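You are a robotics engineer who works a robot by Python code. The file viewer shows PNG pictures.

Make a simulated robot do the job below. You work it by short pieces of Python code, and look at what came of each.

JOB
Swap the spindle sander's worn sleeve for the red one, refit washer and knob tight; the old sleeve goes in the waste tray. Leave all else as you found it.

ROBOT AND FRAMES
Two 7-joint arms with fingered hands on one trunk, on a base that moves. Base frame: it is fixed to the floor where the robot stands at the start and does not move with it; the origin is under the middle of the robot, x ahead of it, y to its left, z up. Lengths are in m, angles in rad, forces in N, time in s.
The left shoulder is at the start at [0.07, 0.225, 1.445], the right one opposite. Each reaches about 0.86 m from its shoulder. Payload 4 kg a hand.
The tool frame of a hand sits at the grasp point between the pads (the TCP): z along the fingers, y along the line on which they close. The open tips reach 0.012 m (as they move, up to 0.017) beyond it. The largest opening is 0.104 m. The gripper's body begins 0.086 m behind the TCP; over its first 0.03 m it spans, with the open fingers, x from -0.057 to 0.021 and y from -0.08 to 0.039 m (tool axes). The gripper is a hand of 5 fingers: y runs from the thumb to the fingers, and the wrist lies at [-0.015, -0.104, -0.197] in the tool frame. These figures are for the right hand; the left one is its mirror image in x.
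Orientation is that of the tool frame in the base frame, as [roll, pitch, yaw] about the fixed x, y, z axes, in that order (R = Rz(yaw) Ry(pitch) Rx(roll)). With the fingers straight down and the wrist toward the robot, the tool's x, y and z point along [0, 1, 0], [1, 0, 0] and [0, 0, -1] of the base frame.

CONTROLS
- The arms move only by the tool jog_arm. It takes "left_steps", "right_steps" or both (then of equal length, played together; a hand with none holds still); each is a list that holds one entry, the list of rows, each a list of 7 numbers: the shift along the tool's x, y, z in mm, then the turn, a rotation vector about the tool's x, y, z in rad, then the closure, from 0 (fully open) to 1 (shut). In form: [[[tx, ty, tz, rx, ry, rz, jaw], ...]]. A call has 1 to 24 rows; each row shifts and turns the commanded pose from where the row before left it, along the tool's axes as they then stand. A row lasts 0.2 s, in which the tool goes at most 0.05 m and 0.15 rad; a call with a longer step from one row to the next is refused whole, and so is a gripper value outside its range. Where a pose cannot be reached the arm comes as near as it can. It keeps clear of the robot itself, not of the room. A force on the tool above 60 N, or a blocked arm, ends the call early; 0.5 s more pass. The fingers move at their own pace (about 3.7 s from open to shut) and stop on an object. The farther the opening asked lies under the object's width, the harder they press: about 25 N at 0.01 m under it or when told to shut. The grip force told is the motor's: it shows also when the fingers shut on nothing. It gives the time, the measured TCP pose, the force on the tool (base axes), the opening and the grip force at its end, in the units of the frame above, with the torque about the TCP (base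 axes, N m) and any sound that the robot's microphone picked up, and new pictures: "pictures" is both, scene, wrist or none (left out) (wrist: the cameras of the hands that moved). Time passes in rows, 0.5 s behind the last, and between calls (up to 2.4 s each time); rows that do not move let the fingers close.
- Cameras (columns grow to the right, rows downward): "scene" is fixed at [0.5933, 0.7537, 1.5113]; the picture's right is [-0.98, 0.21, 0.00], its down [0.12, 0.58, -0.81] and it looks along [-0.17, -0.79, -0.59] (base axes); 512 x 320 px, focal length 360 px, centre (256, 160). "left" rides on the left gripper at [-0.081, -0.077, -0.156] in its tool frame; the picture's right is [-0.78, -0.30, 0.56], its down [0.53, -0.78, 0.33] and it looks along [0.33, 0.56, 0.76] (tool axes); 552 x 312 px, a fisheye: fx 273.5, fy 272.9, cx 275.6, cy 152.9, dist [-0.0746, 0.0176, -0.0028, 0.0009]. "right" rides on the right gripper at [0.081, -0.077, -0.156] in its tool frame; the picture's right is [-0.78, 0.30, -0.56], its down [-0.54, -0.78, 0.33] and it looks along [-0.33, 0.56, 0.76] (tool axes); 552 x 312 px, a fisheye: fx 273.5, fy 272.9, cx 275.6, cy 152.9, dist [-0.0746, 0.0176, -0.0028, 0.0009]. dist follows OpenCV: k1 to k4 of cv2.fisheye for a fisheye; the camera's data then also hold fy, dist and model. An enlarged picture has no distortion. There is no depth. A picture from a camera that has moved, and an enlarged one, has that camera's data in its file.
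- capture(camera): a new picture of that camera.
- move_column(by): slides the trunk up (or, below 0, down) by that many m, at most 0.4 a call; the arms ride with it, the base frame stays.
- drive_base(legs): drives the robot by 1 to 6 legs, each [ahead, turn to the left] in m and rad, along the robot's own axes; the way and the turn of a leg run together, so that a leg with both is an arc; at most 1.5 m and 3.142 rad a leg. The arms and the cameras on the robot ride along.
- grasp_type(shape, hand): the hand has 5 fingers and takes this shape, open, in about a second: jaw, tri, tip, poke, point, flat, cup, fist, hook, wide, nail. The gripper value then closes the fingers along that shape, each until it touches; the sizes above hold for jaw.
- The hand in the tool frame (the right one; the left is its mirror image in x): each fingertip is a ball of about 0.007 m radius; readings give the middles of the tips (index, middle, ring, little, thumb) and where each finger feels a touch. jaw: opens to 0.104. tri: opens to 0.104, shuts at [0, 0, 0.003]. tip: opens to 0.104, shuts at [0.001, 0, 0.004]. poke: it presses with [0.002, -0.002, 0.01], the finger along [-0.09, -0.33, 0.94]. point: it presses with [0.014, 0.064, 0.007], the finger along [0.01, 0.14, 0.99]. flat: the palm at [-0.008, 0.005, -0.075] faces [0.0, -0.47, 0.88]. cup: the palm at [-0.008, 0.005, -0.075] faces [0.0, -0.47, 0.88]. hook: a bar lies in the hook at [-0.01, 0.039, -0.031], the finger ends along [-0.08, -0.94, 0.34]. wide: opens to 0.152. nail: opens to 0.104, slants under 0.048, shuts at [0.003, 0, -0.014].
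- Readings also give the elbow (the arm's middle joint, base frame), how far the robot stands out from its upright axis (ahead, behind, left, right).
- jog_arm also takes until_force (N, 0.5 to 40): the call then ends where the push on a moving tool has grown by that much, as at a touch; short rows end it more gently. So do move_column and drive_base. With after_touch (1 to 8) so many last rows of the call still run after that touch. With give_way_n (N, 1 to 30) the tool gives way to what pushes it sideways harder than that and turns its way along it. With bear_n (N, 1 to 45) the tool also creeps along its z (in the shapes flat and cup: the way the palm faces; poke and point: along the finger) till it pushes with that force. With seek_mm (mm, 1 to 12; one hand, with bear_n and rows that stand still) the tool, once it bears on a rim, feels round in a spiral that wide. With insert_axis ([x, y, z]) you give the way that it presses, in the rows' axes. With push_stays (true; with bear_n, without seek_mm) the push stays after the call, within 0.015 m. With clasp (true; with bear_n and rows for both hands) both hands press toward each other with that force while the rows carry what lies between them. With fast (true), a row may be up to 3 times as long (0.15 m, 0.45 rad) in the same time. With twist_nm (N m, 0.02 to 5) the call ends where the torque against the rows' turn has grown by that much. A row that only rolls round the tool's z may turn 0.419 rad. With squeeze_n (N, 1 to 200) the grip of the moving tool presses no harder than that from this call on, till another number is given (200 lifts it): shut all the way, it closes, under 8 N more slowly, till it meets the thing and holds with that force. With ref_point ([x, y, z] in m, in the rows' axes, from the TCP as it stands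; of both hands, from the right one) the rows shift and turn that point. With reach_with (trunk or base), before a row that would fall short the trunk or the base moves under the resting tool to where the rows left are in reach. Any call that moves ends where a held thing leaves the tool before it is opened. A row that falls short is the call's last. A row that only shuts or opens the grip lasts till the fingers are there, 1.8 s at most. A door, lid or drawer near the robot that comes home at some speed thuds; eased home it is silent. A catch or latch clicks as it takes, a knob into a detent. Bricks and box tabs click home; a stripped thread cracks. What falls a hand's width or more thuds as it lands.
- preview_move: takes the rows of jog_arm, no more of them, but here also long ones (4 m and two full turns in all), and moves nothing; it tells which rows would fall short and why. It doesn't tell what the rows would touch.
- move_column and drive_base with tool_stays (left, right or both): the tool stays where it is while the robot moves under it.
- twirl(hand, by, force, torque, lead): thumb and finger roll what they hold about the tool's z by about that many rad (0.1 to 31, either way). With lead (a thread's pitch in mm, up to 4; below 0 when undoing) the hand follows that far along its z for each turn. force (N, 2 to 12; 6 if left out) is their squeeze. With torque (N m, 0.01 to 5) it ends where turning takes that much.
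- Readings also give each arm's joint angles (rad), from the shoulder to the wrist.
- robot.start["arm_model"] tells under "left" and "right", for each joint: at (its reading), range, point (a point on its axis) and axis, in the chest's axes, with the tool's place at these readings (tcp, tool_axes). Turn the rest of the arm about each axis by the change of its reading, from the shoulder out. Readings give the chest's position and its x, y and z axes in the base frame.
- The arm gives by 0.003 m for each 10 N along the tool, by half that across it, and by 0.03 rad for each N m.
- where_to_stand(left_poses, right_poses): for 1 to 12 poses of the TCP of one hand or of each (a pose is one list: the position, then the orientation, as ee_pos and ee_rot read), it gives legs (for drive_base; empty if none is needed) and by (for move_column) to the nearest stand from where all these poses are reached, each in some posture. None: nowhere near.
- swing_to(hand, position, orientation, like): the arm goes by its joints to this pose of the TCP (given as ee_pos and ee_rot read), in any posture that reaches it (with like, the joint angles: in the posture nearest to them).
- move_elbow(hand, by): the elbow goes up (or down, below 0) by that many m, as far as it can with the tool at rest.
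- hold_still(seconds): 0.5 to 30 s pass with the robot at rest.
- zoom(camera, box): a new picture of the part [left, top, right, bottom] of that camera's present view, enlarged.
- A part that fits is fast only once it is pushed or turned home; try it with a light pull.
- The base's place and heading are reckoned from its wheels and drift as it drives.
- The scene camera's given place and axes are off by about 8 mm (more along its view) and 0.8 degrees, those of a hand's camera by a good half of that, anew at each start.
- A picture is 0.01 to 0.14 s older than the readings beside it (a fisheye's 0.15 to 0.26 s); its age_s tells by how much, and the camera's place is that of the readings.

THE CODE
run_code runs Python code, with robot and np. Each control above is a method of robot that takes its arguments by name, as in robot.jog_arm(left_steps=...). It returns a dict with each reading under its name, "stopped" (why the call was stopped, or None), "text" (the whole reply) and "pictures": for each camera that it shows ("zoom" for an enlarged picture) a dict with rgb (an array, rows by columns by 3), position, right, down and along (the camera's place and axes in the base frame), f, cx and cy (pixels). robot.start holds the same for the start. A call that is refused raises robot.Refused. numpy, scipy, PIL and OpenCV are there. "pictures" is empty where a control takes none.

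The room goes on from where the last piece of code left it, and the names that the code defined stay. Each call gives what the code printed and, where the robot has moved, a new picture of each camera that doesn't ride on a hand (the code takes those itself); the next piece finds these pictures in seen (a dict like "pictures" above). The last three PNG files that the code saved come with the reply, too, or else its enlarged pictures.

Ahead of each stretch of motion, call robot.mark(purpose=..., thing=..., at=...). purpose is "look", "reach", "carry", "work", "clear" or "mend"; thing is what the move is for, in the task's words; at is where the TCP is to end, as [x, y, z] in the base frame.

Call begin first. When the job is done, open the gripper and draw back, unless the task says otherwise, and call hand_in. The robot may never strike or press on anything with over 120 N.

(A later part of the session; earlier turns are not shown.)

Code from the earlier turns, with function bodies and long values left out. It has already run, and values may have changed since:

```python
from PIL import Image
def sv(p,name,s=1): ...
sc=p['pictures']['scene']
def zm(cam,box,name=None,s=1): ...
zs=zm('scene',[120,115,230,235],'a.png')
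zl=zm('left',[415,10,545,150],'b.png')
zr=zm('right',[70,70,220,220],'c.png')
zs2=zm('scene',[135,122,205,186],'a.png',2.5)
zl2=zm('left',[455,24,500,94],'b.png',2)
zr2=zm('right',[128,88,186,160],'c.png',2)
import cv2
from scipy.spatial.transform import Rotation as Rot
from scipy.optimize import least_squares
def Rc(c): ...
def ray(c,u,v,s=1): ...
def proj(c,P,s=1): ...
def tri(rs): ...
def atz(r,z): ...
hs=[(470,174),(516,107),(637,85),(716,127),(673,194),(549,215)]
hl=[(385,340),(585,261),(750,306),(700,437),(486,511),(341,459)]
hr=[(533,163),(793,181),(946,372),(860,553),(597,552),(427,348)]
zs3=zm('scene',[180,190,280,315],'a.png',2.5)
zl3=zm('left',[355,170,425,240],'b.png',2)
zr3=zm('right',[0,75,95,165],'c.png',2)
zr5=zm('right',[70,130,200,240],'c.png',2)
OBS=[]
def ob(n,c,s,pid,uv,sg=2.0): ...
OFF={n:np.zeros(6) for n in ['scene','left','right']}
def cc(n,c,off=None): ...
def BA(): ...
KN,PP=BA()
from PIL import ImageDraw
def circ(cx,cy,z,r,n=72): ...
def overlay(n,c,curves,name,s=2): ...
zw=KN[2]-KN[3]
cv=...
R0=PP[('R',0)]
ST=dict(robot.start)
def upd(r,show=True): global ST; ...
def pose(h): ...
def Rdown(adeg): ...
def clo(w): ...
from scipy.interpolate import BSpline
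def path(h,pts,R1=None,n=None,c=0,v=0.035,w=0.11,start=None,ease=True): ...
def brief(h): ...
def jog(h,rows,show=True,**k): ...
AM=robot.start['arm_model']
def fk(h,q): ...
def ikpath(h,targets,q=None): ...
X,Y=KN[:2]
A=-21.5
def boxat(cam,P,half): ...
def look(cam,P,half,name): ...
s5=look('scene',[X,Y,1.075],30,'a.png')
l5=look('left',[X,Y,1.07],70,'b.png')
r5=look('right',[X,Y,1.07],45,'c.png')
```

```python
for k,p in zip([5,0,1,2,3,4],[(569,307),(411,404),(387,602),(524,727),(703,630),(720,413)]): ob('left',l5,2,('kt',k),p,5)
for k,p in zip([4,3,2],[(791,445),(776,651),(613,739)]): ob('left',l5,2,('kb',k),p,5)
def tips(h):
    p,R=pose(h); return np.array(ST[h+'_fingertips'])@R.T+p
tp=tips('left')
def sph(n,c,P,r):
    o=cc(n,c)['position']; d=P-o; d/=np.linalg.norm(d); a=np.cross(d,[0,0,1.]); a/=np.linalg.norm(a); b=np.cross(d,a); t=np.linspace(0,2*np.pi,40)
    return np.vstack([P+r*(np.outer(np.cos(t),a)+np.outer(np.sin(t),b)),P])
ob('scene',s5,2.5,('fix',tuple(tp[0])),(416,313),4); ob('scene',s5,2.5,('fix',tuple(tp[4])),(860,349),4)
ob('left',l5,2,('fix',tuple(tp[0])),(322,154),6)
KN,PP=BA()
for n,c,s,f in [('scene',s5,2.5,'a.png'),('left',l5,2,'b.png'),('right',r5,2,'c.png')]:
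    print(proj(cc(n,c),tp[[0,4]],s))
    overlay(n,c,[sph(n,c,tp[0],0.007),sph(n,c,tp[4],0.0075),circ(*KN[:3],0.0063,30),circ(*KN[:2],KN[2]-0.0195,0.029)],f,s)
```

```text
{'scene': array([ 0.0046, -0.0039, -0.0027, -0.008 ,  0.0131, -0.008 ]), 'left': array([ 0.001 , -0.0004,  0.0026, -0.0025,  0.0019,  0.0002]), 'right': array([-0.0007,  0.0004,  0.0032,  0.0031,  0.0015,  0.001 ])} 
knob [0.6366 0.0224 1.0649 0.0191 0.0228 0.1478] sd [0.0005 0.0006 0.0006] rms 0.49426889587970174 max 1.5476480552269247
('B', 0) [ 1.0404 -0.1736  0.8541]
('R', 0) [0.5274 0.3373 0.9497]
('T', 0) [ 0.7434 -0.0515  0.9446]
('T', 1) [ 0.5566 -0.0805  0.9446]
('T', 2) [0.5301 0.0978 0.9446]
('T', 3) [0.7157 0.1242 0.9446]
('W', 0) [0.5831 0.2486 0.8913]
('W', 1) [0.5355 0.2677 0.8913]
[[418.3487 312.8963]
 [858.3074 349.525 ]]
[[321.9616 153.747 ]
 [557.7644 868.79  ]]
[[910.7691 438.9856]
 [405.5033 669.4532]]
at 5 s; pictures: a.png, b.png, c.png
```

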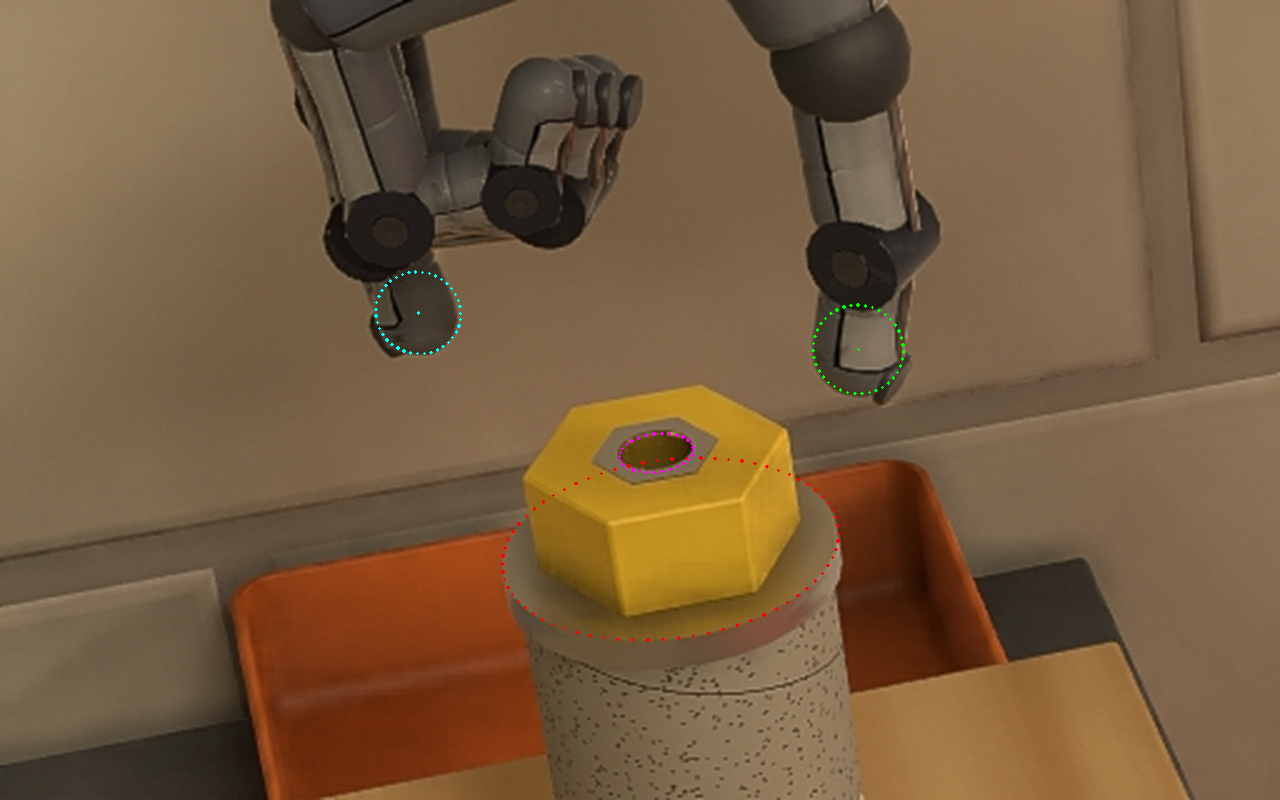

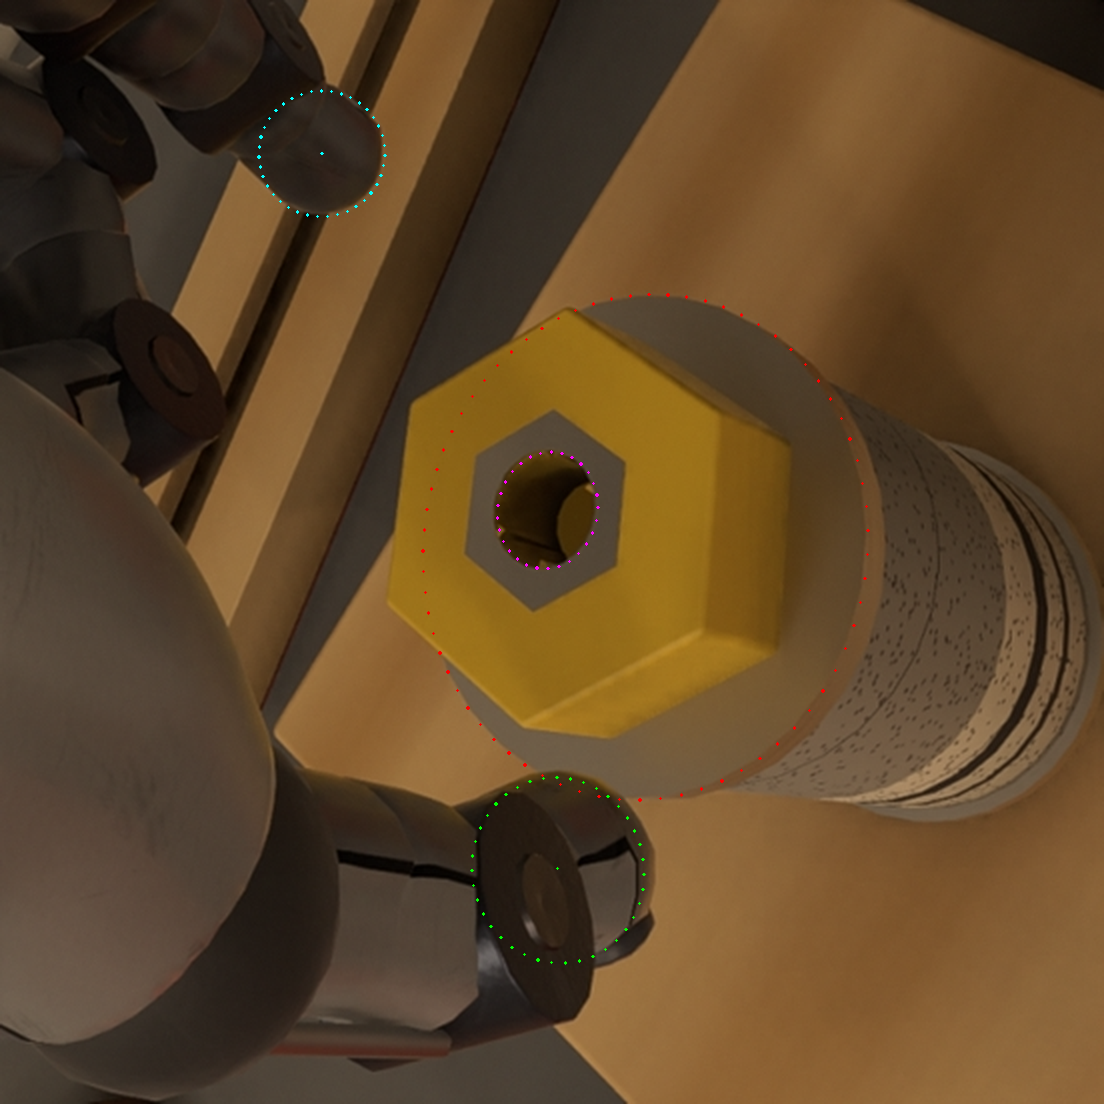

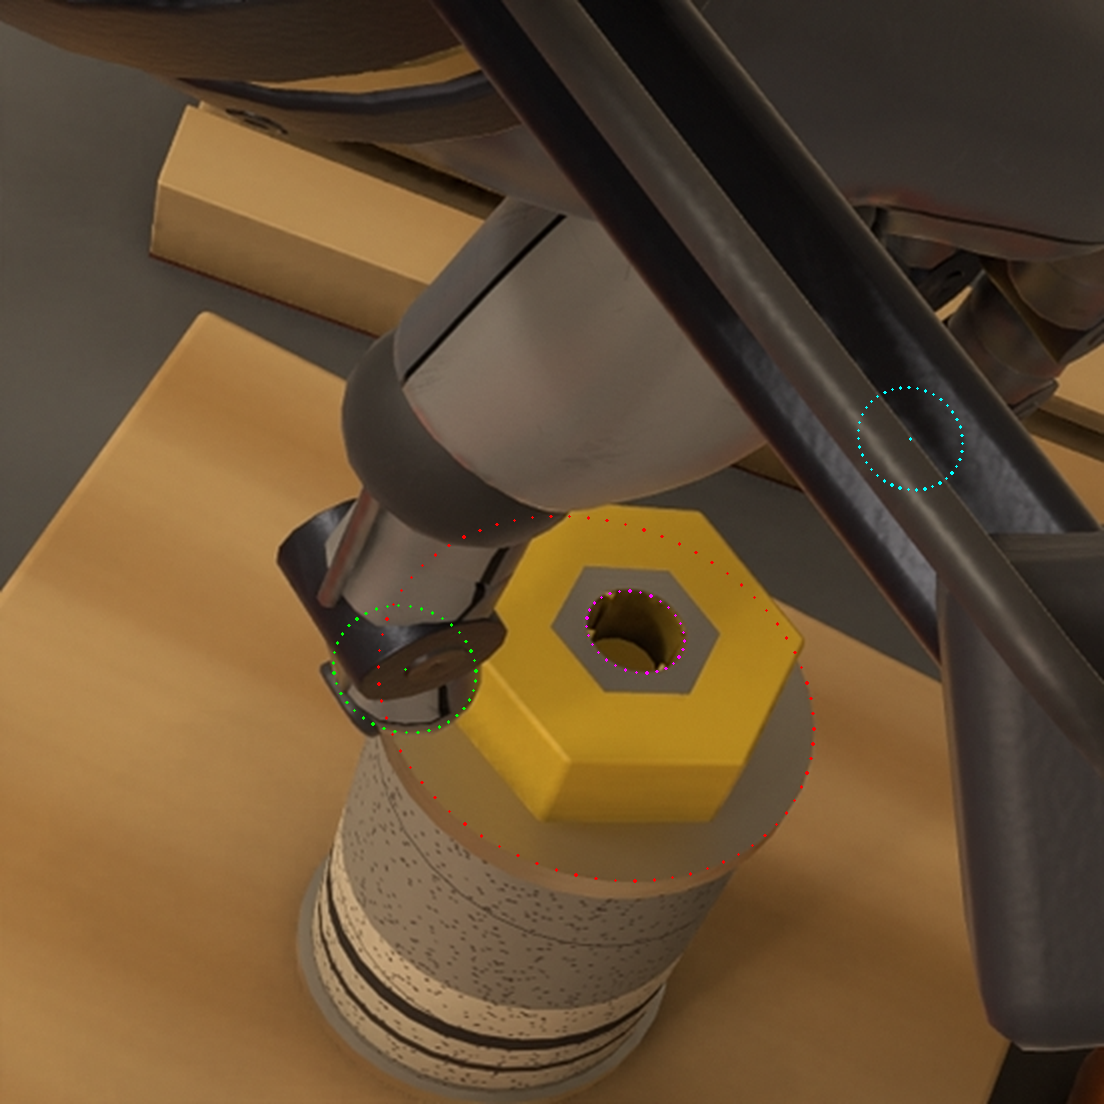

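```python
X,Y=KN[:2]
robot.mark(purpose='reach',thing='knob',at=[X,Y,1.060])
rows=path('left',[[X,Y,1.0603]],Rdown(-81.5),n=10,c=[clo(0.064)]*7+[clo(0.056)]*3)
rows+=[[0,0,0,0,0,0,clo(0.028)]]
r=jog('left',rows)
s6=look('scene',[X,Y,1.06],30,'a.png'); l6=look('left',[X,Y,1.06],75,'b.png')
```

```text
t: 8.1
left_ee_pos: [0.6379, 0.0231, 1.0588]
left_ee_rot: [3.137, 0.001, 0.146]
left_wrist_force: [0.1, 0.0, -0.1]
left_ft_torque: [0.01, -0.03, -0.04]
left_gripper_width: 0.0328
left_finger_force: 20.3
left_shape: tip
left_fingertips: [[0.0001, 0.0242, 0.0038], [0.0097, -0.0036, -0.0519], [0.0243, -0.007, -0.0599], [0.036, -0.0073, -0.0663], [0.0002, -0.0245, 0.0033]]
left_touch: [[-0.0003, 0.0193, 0.0034], -, -, -, [0.0006, -0.0197, 0.0033]]
left_joint angles: [0.99, 0.127, -0.838, 0.799, 1.292, -1.208, -1.08]
left_elbow: [0.3521, 0.2512, 1.276]
right_ee_pos: [0.523, -0.0946, 1.227]
right_ee_rot: [-3.139, 0.001, 1.571]
right_wrist_force: [1.2, 0.4, -0.3]
right_ft_torque: [-0.02, 0.04, 0.0]
right_gripper_width: 0.1037
right_finger_force: 0.0
right_shape: jaw
right_fingertips: [[0.0058, 0.0572, 0.0033], [-0.0106, 0.0582, 0.0044], [-0.028, 0.0587, -0.0005], [-0.0432, 0.0565, -0.0194], [0.0, -0.0583, 0.0027]]
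right_joint angles: [0.592, 0.045, -0.419, 2.042, 0.019, -1.976, 0.429]
right_elbow: [0.2676, -0.2297, 1.1779]
left joints allow a turn about the tool's z of: [0.349, -2.094]
trunk travel left (down, up): [-0.94, 0.0]
robot x, y, heading: [0.0012, -0.0026, -0.001]
stands out: [0.703, 0.27, 0.332, 0.308]
chest position: [0.0005, -0.0009, 1.4446]
chest axes: [[1.0, 0.0001, -0.0003], [-0.0001, 1.0, -0.0003], [0.0003, 0.0003, 1.0]]
at 8 s; pictures: scene, a.png, b.png
```

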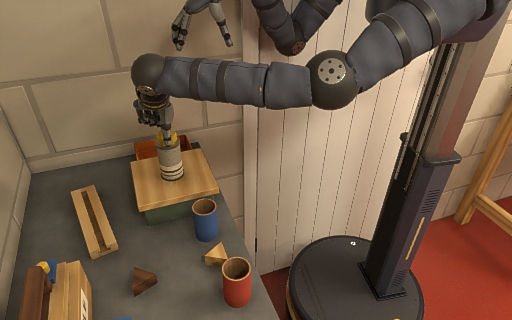

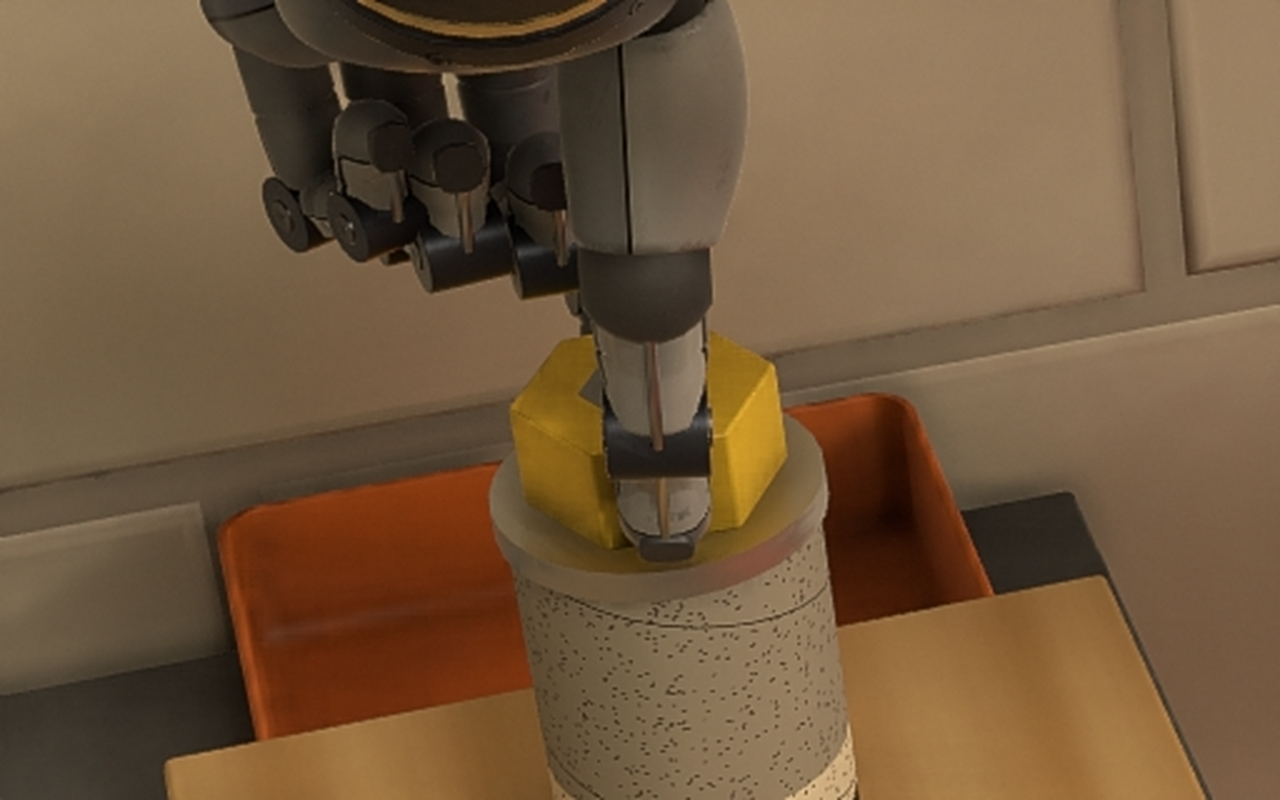

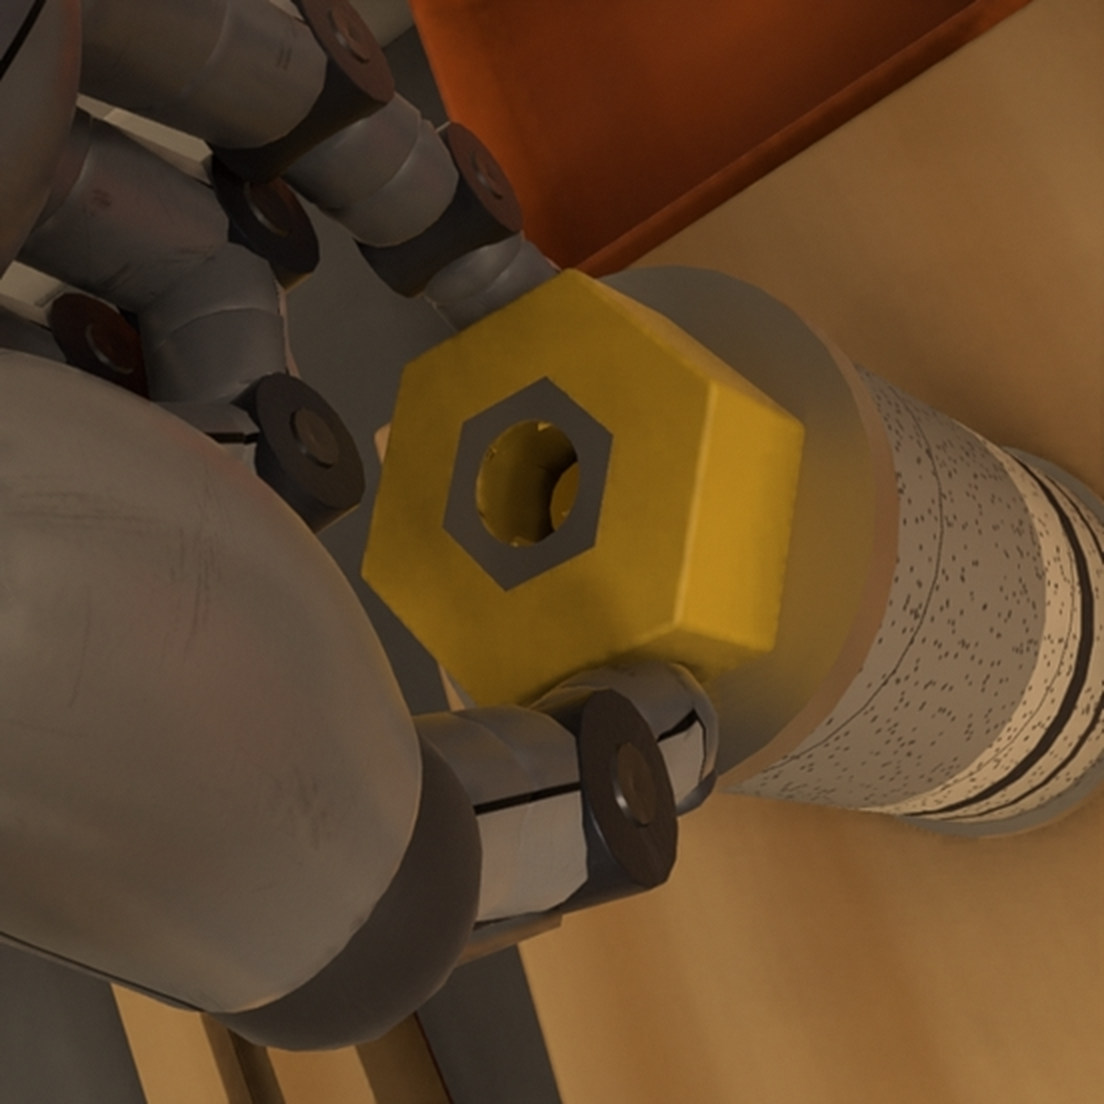

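```python
robot.mark(purpose='work',thing='knob',at=[X,Y,1.060])
c=clo(0.026)
rows=[[0,0,0,0,0,-d,c] for d in [0.04,0.06,0.08,0.08,0.1,0.12,0.12,0.12,0.1,0.06]]
r=jog('left',rows,twist_nm=0.7)
s6=look('scene',[X,Y,1.06],30,'a.png'); l7=look('left',[X,Y,1.06],75,'b.png')
```

```text
t: 10.7
left_ee_pos: [0.6368, 0.0236, 1.0595]
left_ee_rot: [3.134, 0.005, 1.024]
left_wrist_force: [-0.1, -0.2, 0.1]
left_ft_torque: [0.05, 0.0, 0.0]
left_gripper_width: 0.0333
left_finger_force: 18.5
left_shape: tip
left_fingertips: [[-0.001, 0.0237, 0.0042], [0.009, -0.0019, -0.0586], [0.0245, -0.0043, -0.0648], [0.0371, -0.0053, -0.0703], [0.0002, -0.0245, 0.0033]]
left_touch: [[0.0005, 0.0203, 0.004], -, -, -, [-0.0002, -0.0197, 0.0028]]
left_joint angles: [0.808, 0.232, -0.883, 1.278, 0.611, -1.056, 0.199]
left_elbow: [0.3148, 0.284, 1.2277]
right_ee_pos: [0.5227, -0.0948, 1.2272]
right_ee_rot: [-3.139, -0.001, 1.57]
right_wrist_force: [0.5, -0.2, 0.9]
right_ft_torque: [-0.03, -0.02, 0.03]
right_gripper_width: 0.1037
right_finger_force: 0.1
right_shape: jaw
right_fingertips: [[0.0058, 0.0572, 0.0033], [-0.0106, 0.0582, 0.0044], [-0.028, 0.0587, -0.0005], [-0.0432, 0.0565, -0.0194], [0.0, -0.0583, 0.0027]]
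right_joint angles: [0.59, 0.045, -0.419, 2.042, 0.019, -1.974, 0.429]
right_elbow: [0.272, -0.233, 1.1827]
left joints allow a turn about the tool's z of: [1.222, -1.222]
trunk travel left (down, up): [-0.94, 0.0]
robot x, y, heading: [0.0012, -0.0026, -0.001]
stands out: [0.69, 0.27, 0.366, 0.308]
chest position: [-0.0005, 0.0003, 1.4462]
chest axes: [[1.0, -0.0001, -0.0001], [0.0001, 1.0, -0.0001], [0.0001, 0.0001, 1.0]]
at 11 s; pictures: scene, a.png, b.png
```

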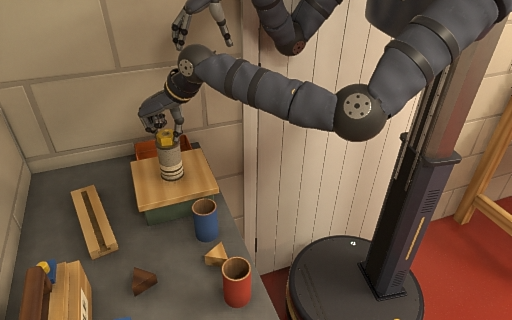

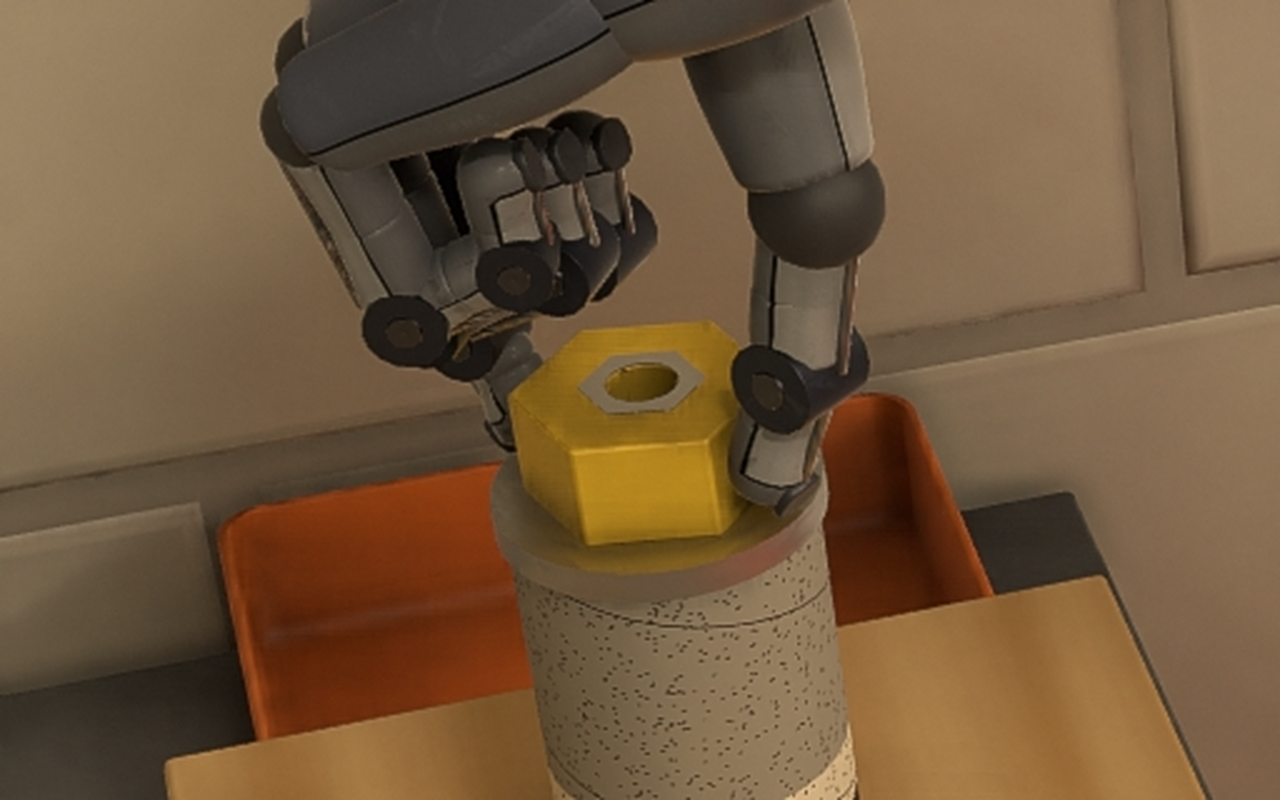

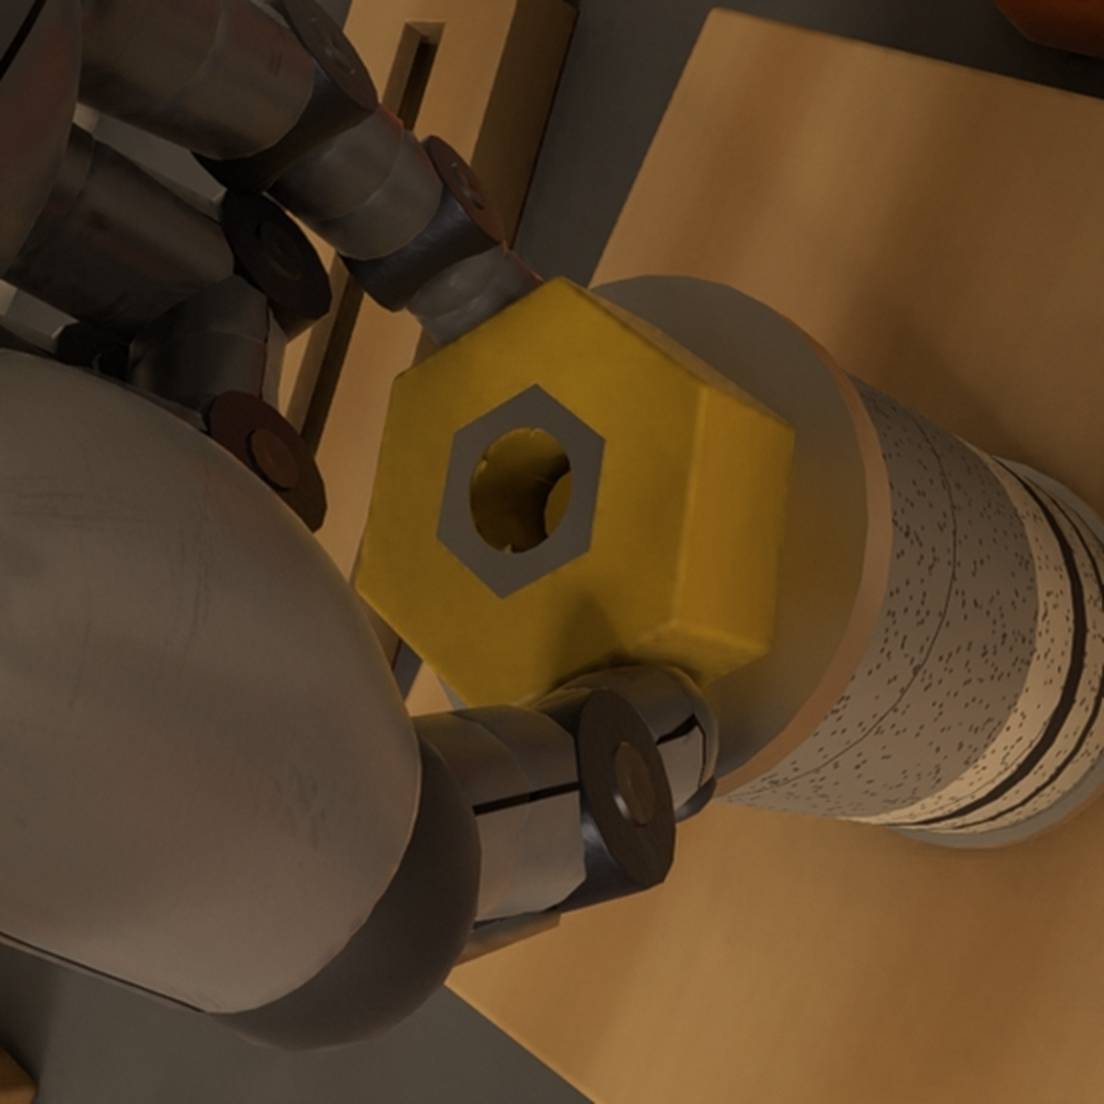

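```python
def zonaxis(n,c,u,v,s,xy=None):
    o,d=ray(cc(n,c),u,v,s); xy=np.array([X,Y]) if xy is None else np.array(xy)
    t=((xy-o[:2])@d[:2])/(d[:2]@d[:2]); return o+t*d
print(zonaxis('scene',s5,655,450,2.5),zonaxis('scene',s6,641,381,2.5))
robot.mark(purpose='work',thing='knob',at=[X,Y,1.068])
r=upd(robot.twirl(hand='left',by=-6.28,force=6,lead=-2.5))
s7=look('scene',[X,Y,1.06],30,'a.png'); l7=look('left',[X,Y,1.06],75,'b.png')
```

```text
[0.6368 0.0224 1.0656] [0.6369 0.0224 1.066 ]
t: 67.9
left_ee_pos: [0.6364, 0.023, 1.0648]
left_ee_rot: [3.131, 0.002, 1.024]
left_wrist_force: [0.4, 0.0, 0.5]
left_mean force: [-0.13, -0.19, -0.3]
left_ft_torque: [0.02, -0.01, -0.01]
left_gripper_width: 0.047
left_finger_force: 0.1
left_shape: tip
left_fingertips: [[-0.0001, 0.03, 0.0044], [0.0088, -0.0035, -0.0479], [0.0246, -0.0068, -0.0589], [0.037, -0.007, -0.0625], [-0.0002, -0.032, 0.0029]]
left_joint angles: [0.759, 0.194, -0.782, 1.299, 0.552, -1.107, 0.141]
left_elbow: [0.3043, 0.2718, 1.2177]
right_ee_pos: [0.5235, -0.0957, 1.2293]
right_ee_rot: [-3.139, -0.001, 1.571]
right_wrist_force: [0.7, 0.8, 0.3]
right_mean force: [-0.11, 0.05, 0.01]
right_ft_torque: [0.01, -0.01, 0.01]
right_gripper_width: 0.1037
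right_finger_force: 0.0
right_shape: jaw
right_fingertips: [[0.0058, 0.0572, 0.0033], [-0.0106, 0.0582, 0.0044], [-0.028, 0.0587, -0.0005], [-0.0432, 0.0565, -0.0194], [0.0, -0.0583, 0.0027]]
right_joint angles: [0.599, 0.044, -0.417, 2.042, 0.023, -1.983, 0.428]
right_elbow: [0.2699, -0.2294, 1.1851]
trunk travel left (down, up): [-0.94, 0.0]
robot x, y, heading: [0.0012, -0.0026, -0.001]
stands out: [0.688, 0.27, 0.353, 0.308]
chest position: [0.0005, -0.0003, 1.4448]
chest axes: [[1.0, 0.0, -0.0002], [0.0, 1.0, 0.0], [0.0002, 0.0, 1.0]]
fingers rolled: -6.283
strokes: 7
at 68 s; pictures: scene, a.png, b.png
```

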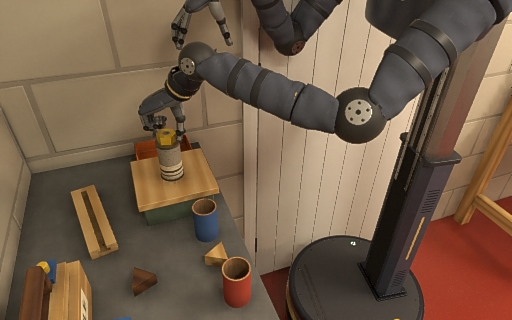

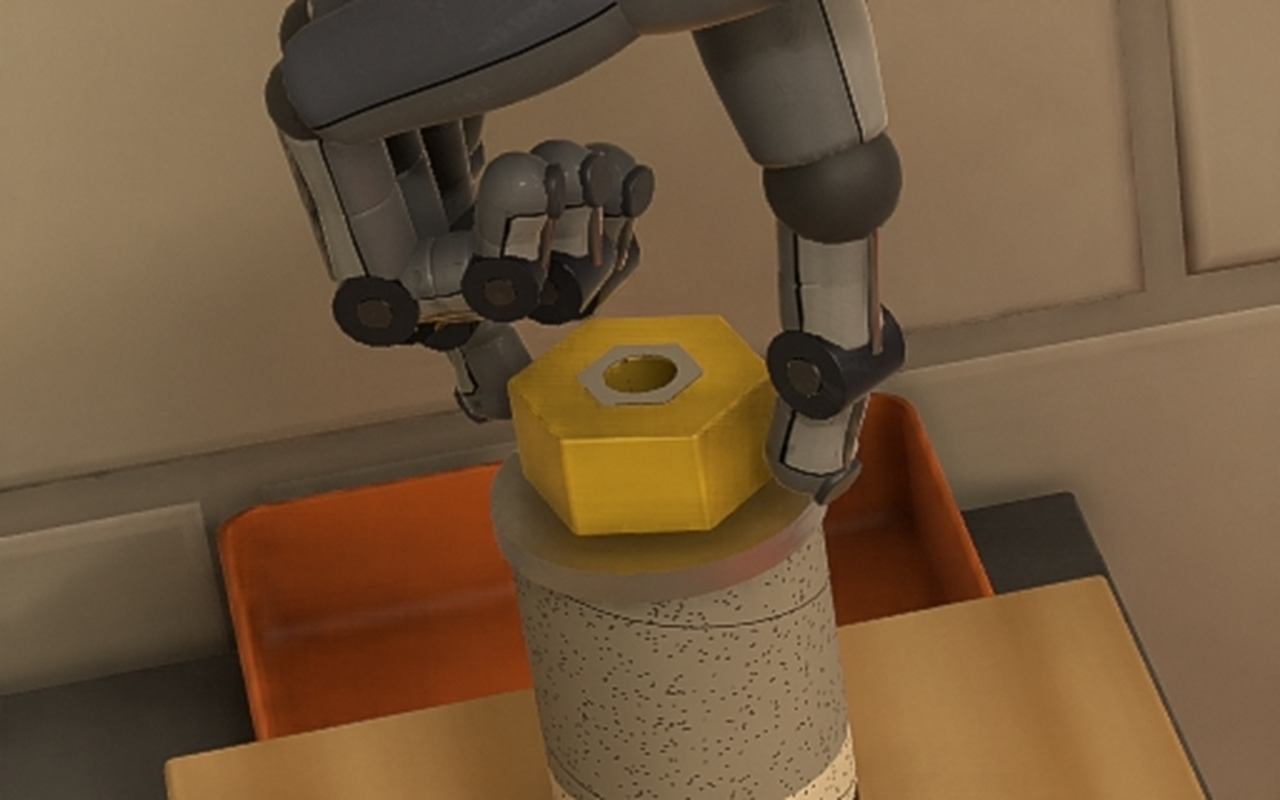

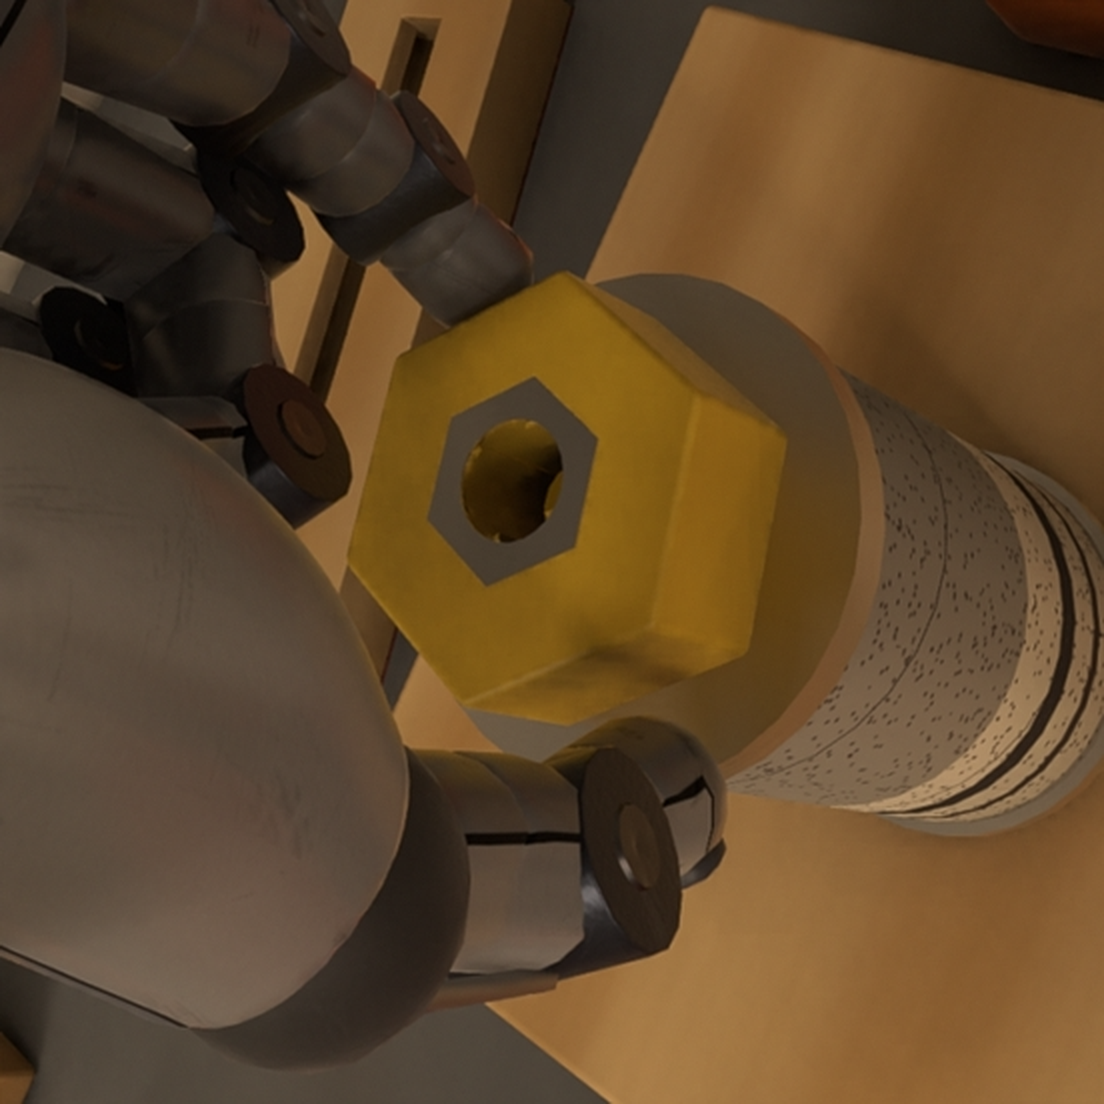

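```python
print(zonaxis('scene',s7,640,373,2.5))
def hexang(n,c,pts,s,z):
    P=np.array([atz(ray(cc(n,c),*p,s),z) for p in pts]); a=np.degrees(np.arctan2(P[:,1]-Y,P[:,0]-X)); return (a+30)%60-30
print(hexang('scene',s7,[(508,383),(560,440),(695,435),(720,315),(590,318)],2.5,1.067))
ikpath('left',[([X,Y,1.063],Rdown(a)) for a in [-60,-86,-96,-60,-30,0,24,34,50,70,84]])
print('right')
ikpath('right',[([0.42,-0.14,1.13],Rdown(0))])
print(robot.preview_move(right_steps=[path('right',[[0.42,-0.14,1.13]],Rdown(0))])['text'])
print(robot.preview_move(left_steps=[path('left',[[X,Y,1.063]],Rdown(-96))])['text'])
rr=robot.capture(camera='right')['pictures']['right']; sv(rr,'a.png',2.2)
```

```text
[0.6368 0.0224 1.0677]
[-5.2514 -7.6383 -7.529  -7.795  -7.8568]
[0.6366 0.0224 1.063 ] q [ 0.86  0.19 -0.78  1.09  1.   -1.11 -0.55] elbow [0.328 0.273 1.243] wrist [0.597 0.12  1.26 ] err 0.001
[0.6366 0.0224 1.063 ] q [ 1.    0.09 -0.76  0.74  1.25 -1.28 -1.18] elbow [0.355 0.24  1.278] wrist [0.644 0.128 1.26 ] err 0.002
[0.6366 0.0224 1.063 ] q [ 1.08  0.02 -0.76  0.53  1.3  -1.36 -1.43] elbow [0.369 0.216 1.303] wrist [0.663 0.125 1.26 ] err 0.001
[0.6366 0.0224 1.063 ] q [ 0.85  0.18 -0.76  1.09  0.98 -1.12 -0.56] elbow [0.326 0.271 1.241] wrist [0.597 0.12  1.26 ] err 0.002
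[0.6366 0.0224 1.063 ] q [ 0.74  0.16 -0.74  1.29  0.5  -1.13  0.14] elbow [0.303 0.265 1.214] wrist [0.554 0.088 1.26 ] err 0.001
[0.6366 0.0224 1.063 ] q [ 0.69  0.05 -0.72  1.31  0.07 -1.32  0.7 ] elbow [0.293 0.226 1.201] wrist [0.532 0.037 1.26 ] err 0.001
[0.6366 0.0224 1.063 ] q [ 0.71 -0.08 -0.7   1.2  -0.18 -1.5   1.07] elbow [0.296 0.185 1.207] wrist [ 0.535 -0.006  1.26 ] err 0.0
[0.6366 0.0224 1.063 ] q [ 0.74 -0.14 -0.68  1.12 -0.25 -1.57  1.22] elbow [0.3   0.167 1.215] wrist [ 0.542 -0.024  1.26 ] err 0.0
[0.6366 0.0224 1.063 ] q [ 0.8  -0.23 -0.64  0.94 -0.34 -1.66  1.45] elbow [0.31  0.137 1.234] wrist [ 0.558 -0.048  1.26 ] err 0.0
[0.6366 0.0224 1.063 ] q [ 0.94 -0.35 -0.55  0.6  -0.38 -1.72  1.77] elbow [0.328 0.1   1.279] wrist [ 0.587 -0.071  1.26 ] err 0.002
[0.6366 0.0224 1.063 ] q [ 1.2  -0.4  -1.17  0.2   0.41 -1.65  2.11] elbow [0.349 0.079 1.344] wrist [ 0.606 -0.077  1.262] err 0.52
right
[ 0.42 -0.14  1.13] q [ 0.11  0.24 -0.42  2.36 -0.02 -1.78  0.48] elbow [ 0.125 -0.296  1.127] wrist [ 0.316 -0.155  1.327] err 0.001
every row is in reach
right fingertips at the last pose, as now bent (base frame): [[0.479, -0.134, 1.127], [0.48, -0.151, 1.127], [0.48, -0.168, 1.131], [0.478, -0.183, 1.15], [0.362, -0.14, 1.128]]
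every row is in reach
left fingertips at the last pose, as now bent (base frame): [[0.633, -0.007, 1.058], [0.646, 0.026, 1.11], [0.662, 0.027, 1.121], [0.674, 0.026, 1.125], [0.639, 0.054, 1.059]]
at 68 s; pictures: scene, a.png
```

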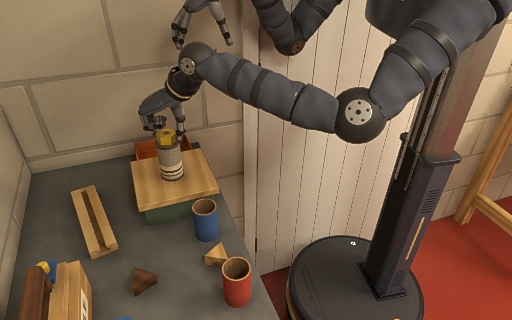

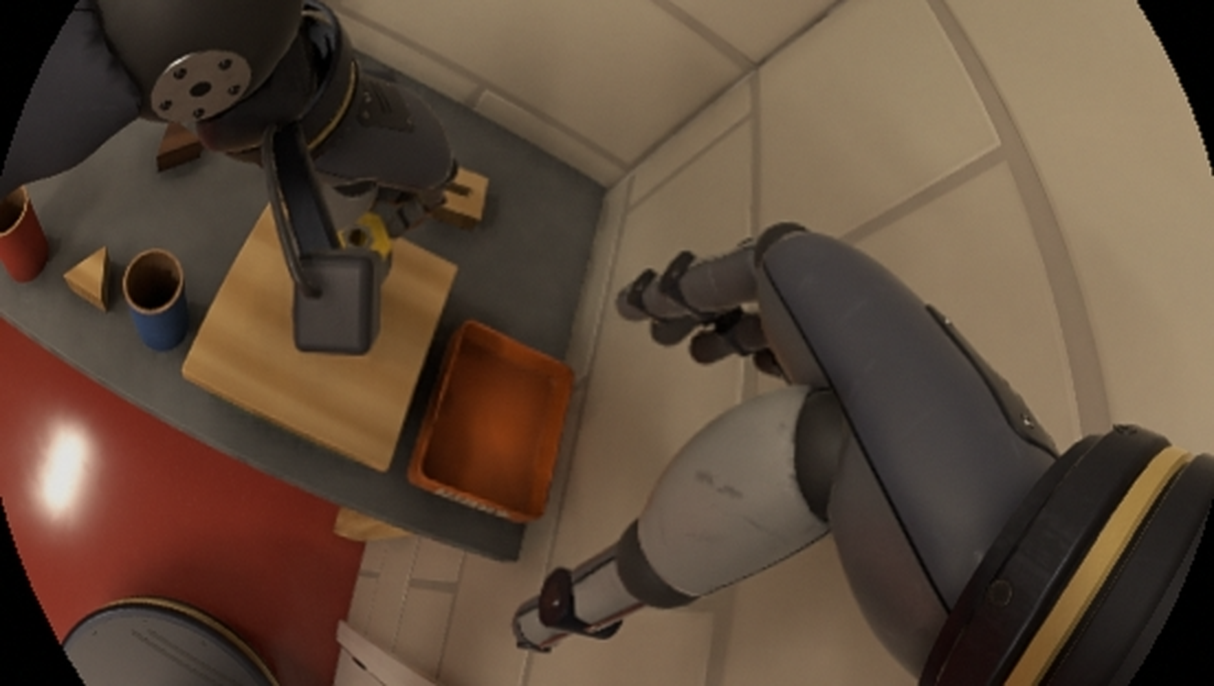

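```python
for P in [[0.45,-0.10,1.02],[0.45,-0.115,1.02],[0.46,-0.12,1.0]]:
    ikpath('right',[(P,Rdown(0))])
print(robot.preview_move(right_steps=[path('right',[[0.46,-0.11,1.15],[0.45,-0.115,1.02]],Rdown(0))])['text'])
_,KB=boxat('scene',np.array([X,Y,1.06]),27)
def kimg(n=3):
    q=[zm('scene',KB) for _ in range(n)]; c=dict(q[0]); c['rgb']=np.mean([np.asarray(a['rgb'],float) for a in q],0); return c
from scipy import ndimage as ndi
def kheight(c=None,save=None):
    c=kimg() if c is None else c; im=np.asarray(c['rgb'],float)
    sat=(im[...,0]-im[...,2])/(im[...,0]+1); yel=(sat>0.7)&(im[...,1]/(im[...,0]+1)>0.62)
    lab,n=ndi.label(~yel); best=None
    u0,v0=proj(cc('scene',c),[X,Y,1.07])[0]
    for i in range(1,n+1):
        m=lab==i
        if 200<m.sum()<1500:
            m=ndi.binary_fill_holes(m); pts=np.argwhere(m)[:,::-1].astype(np.int32); h=cv2.convexHull(pts); M=cv2.moments(h); u,v=M['m10']/M['m00']+.5,M['m01']/M['m00']+.5
            if abs(u-u0)<10 and abs(v-v0)<30: best=(u,v,M['m00'])
    if save: sv(c,save,2.5)
    if best is None: return None
    return zonaxis('scene',c,best[0],best[1],1).round(5),best[2]
print(kheight(s5),kheight(s6),kheight(s7),kheight(save='a.png'))
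```

```text
[ 0.45 -0.1   1.02] q [ 0.05  0.21 -0.54  2.02 -0.14 -1.41  0.59] elbow [ 0.104 -0.285  1.121] wrist [ 0.346 -0.115  1.217] err 0.001
[ 0.45  -0.115  1.02 ] q [ 0.03  0.24 -0.51  2.04 -0.11 -1.4   0.56] elbow [ 0.099 -0.293  1.122] wrist [ 0.346 -0.13   1.217] err 0.001
[ 0.46 -0.12  1.  ] q [ 0.04  0.24 -0.49  1.97 -0.11 -1.32  0.56] elbow [ 0.099 -0.294  1.123] wrist [ 0.356 -0.135  1.197] err 0.001
every row is in reach
right fingertips at the last pose, as now bent (base frame): [[0.509, -0.109, 1.017], [0.51, -0.126, 1.016], [0.51, -0.143, 1.02], [0.508, -0.158, 1.039], [0.392, -0.115, 1.018]]
(array([0.6368, 0.0224, 1.0655]), 1004.5) (array([0.6368, 0.0224, 1.0656]), 1008.0) (array([0.6368, 0.0224, 1.0674]), 1007.5) (array([0.6368, 0.0224, 1.0675]), 1211.5)
at 68 s; pictures: scene, a.png
```

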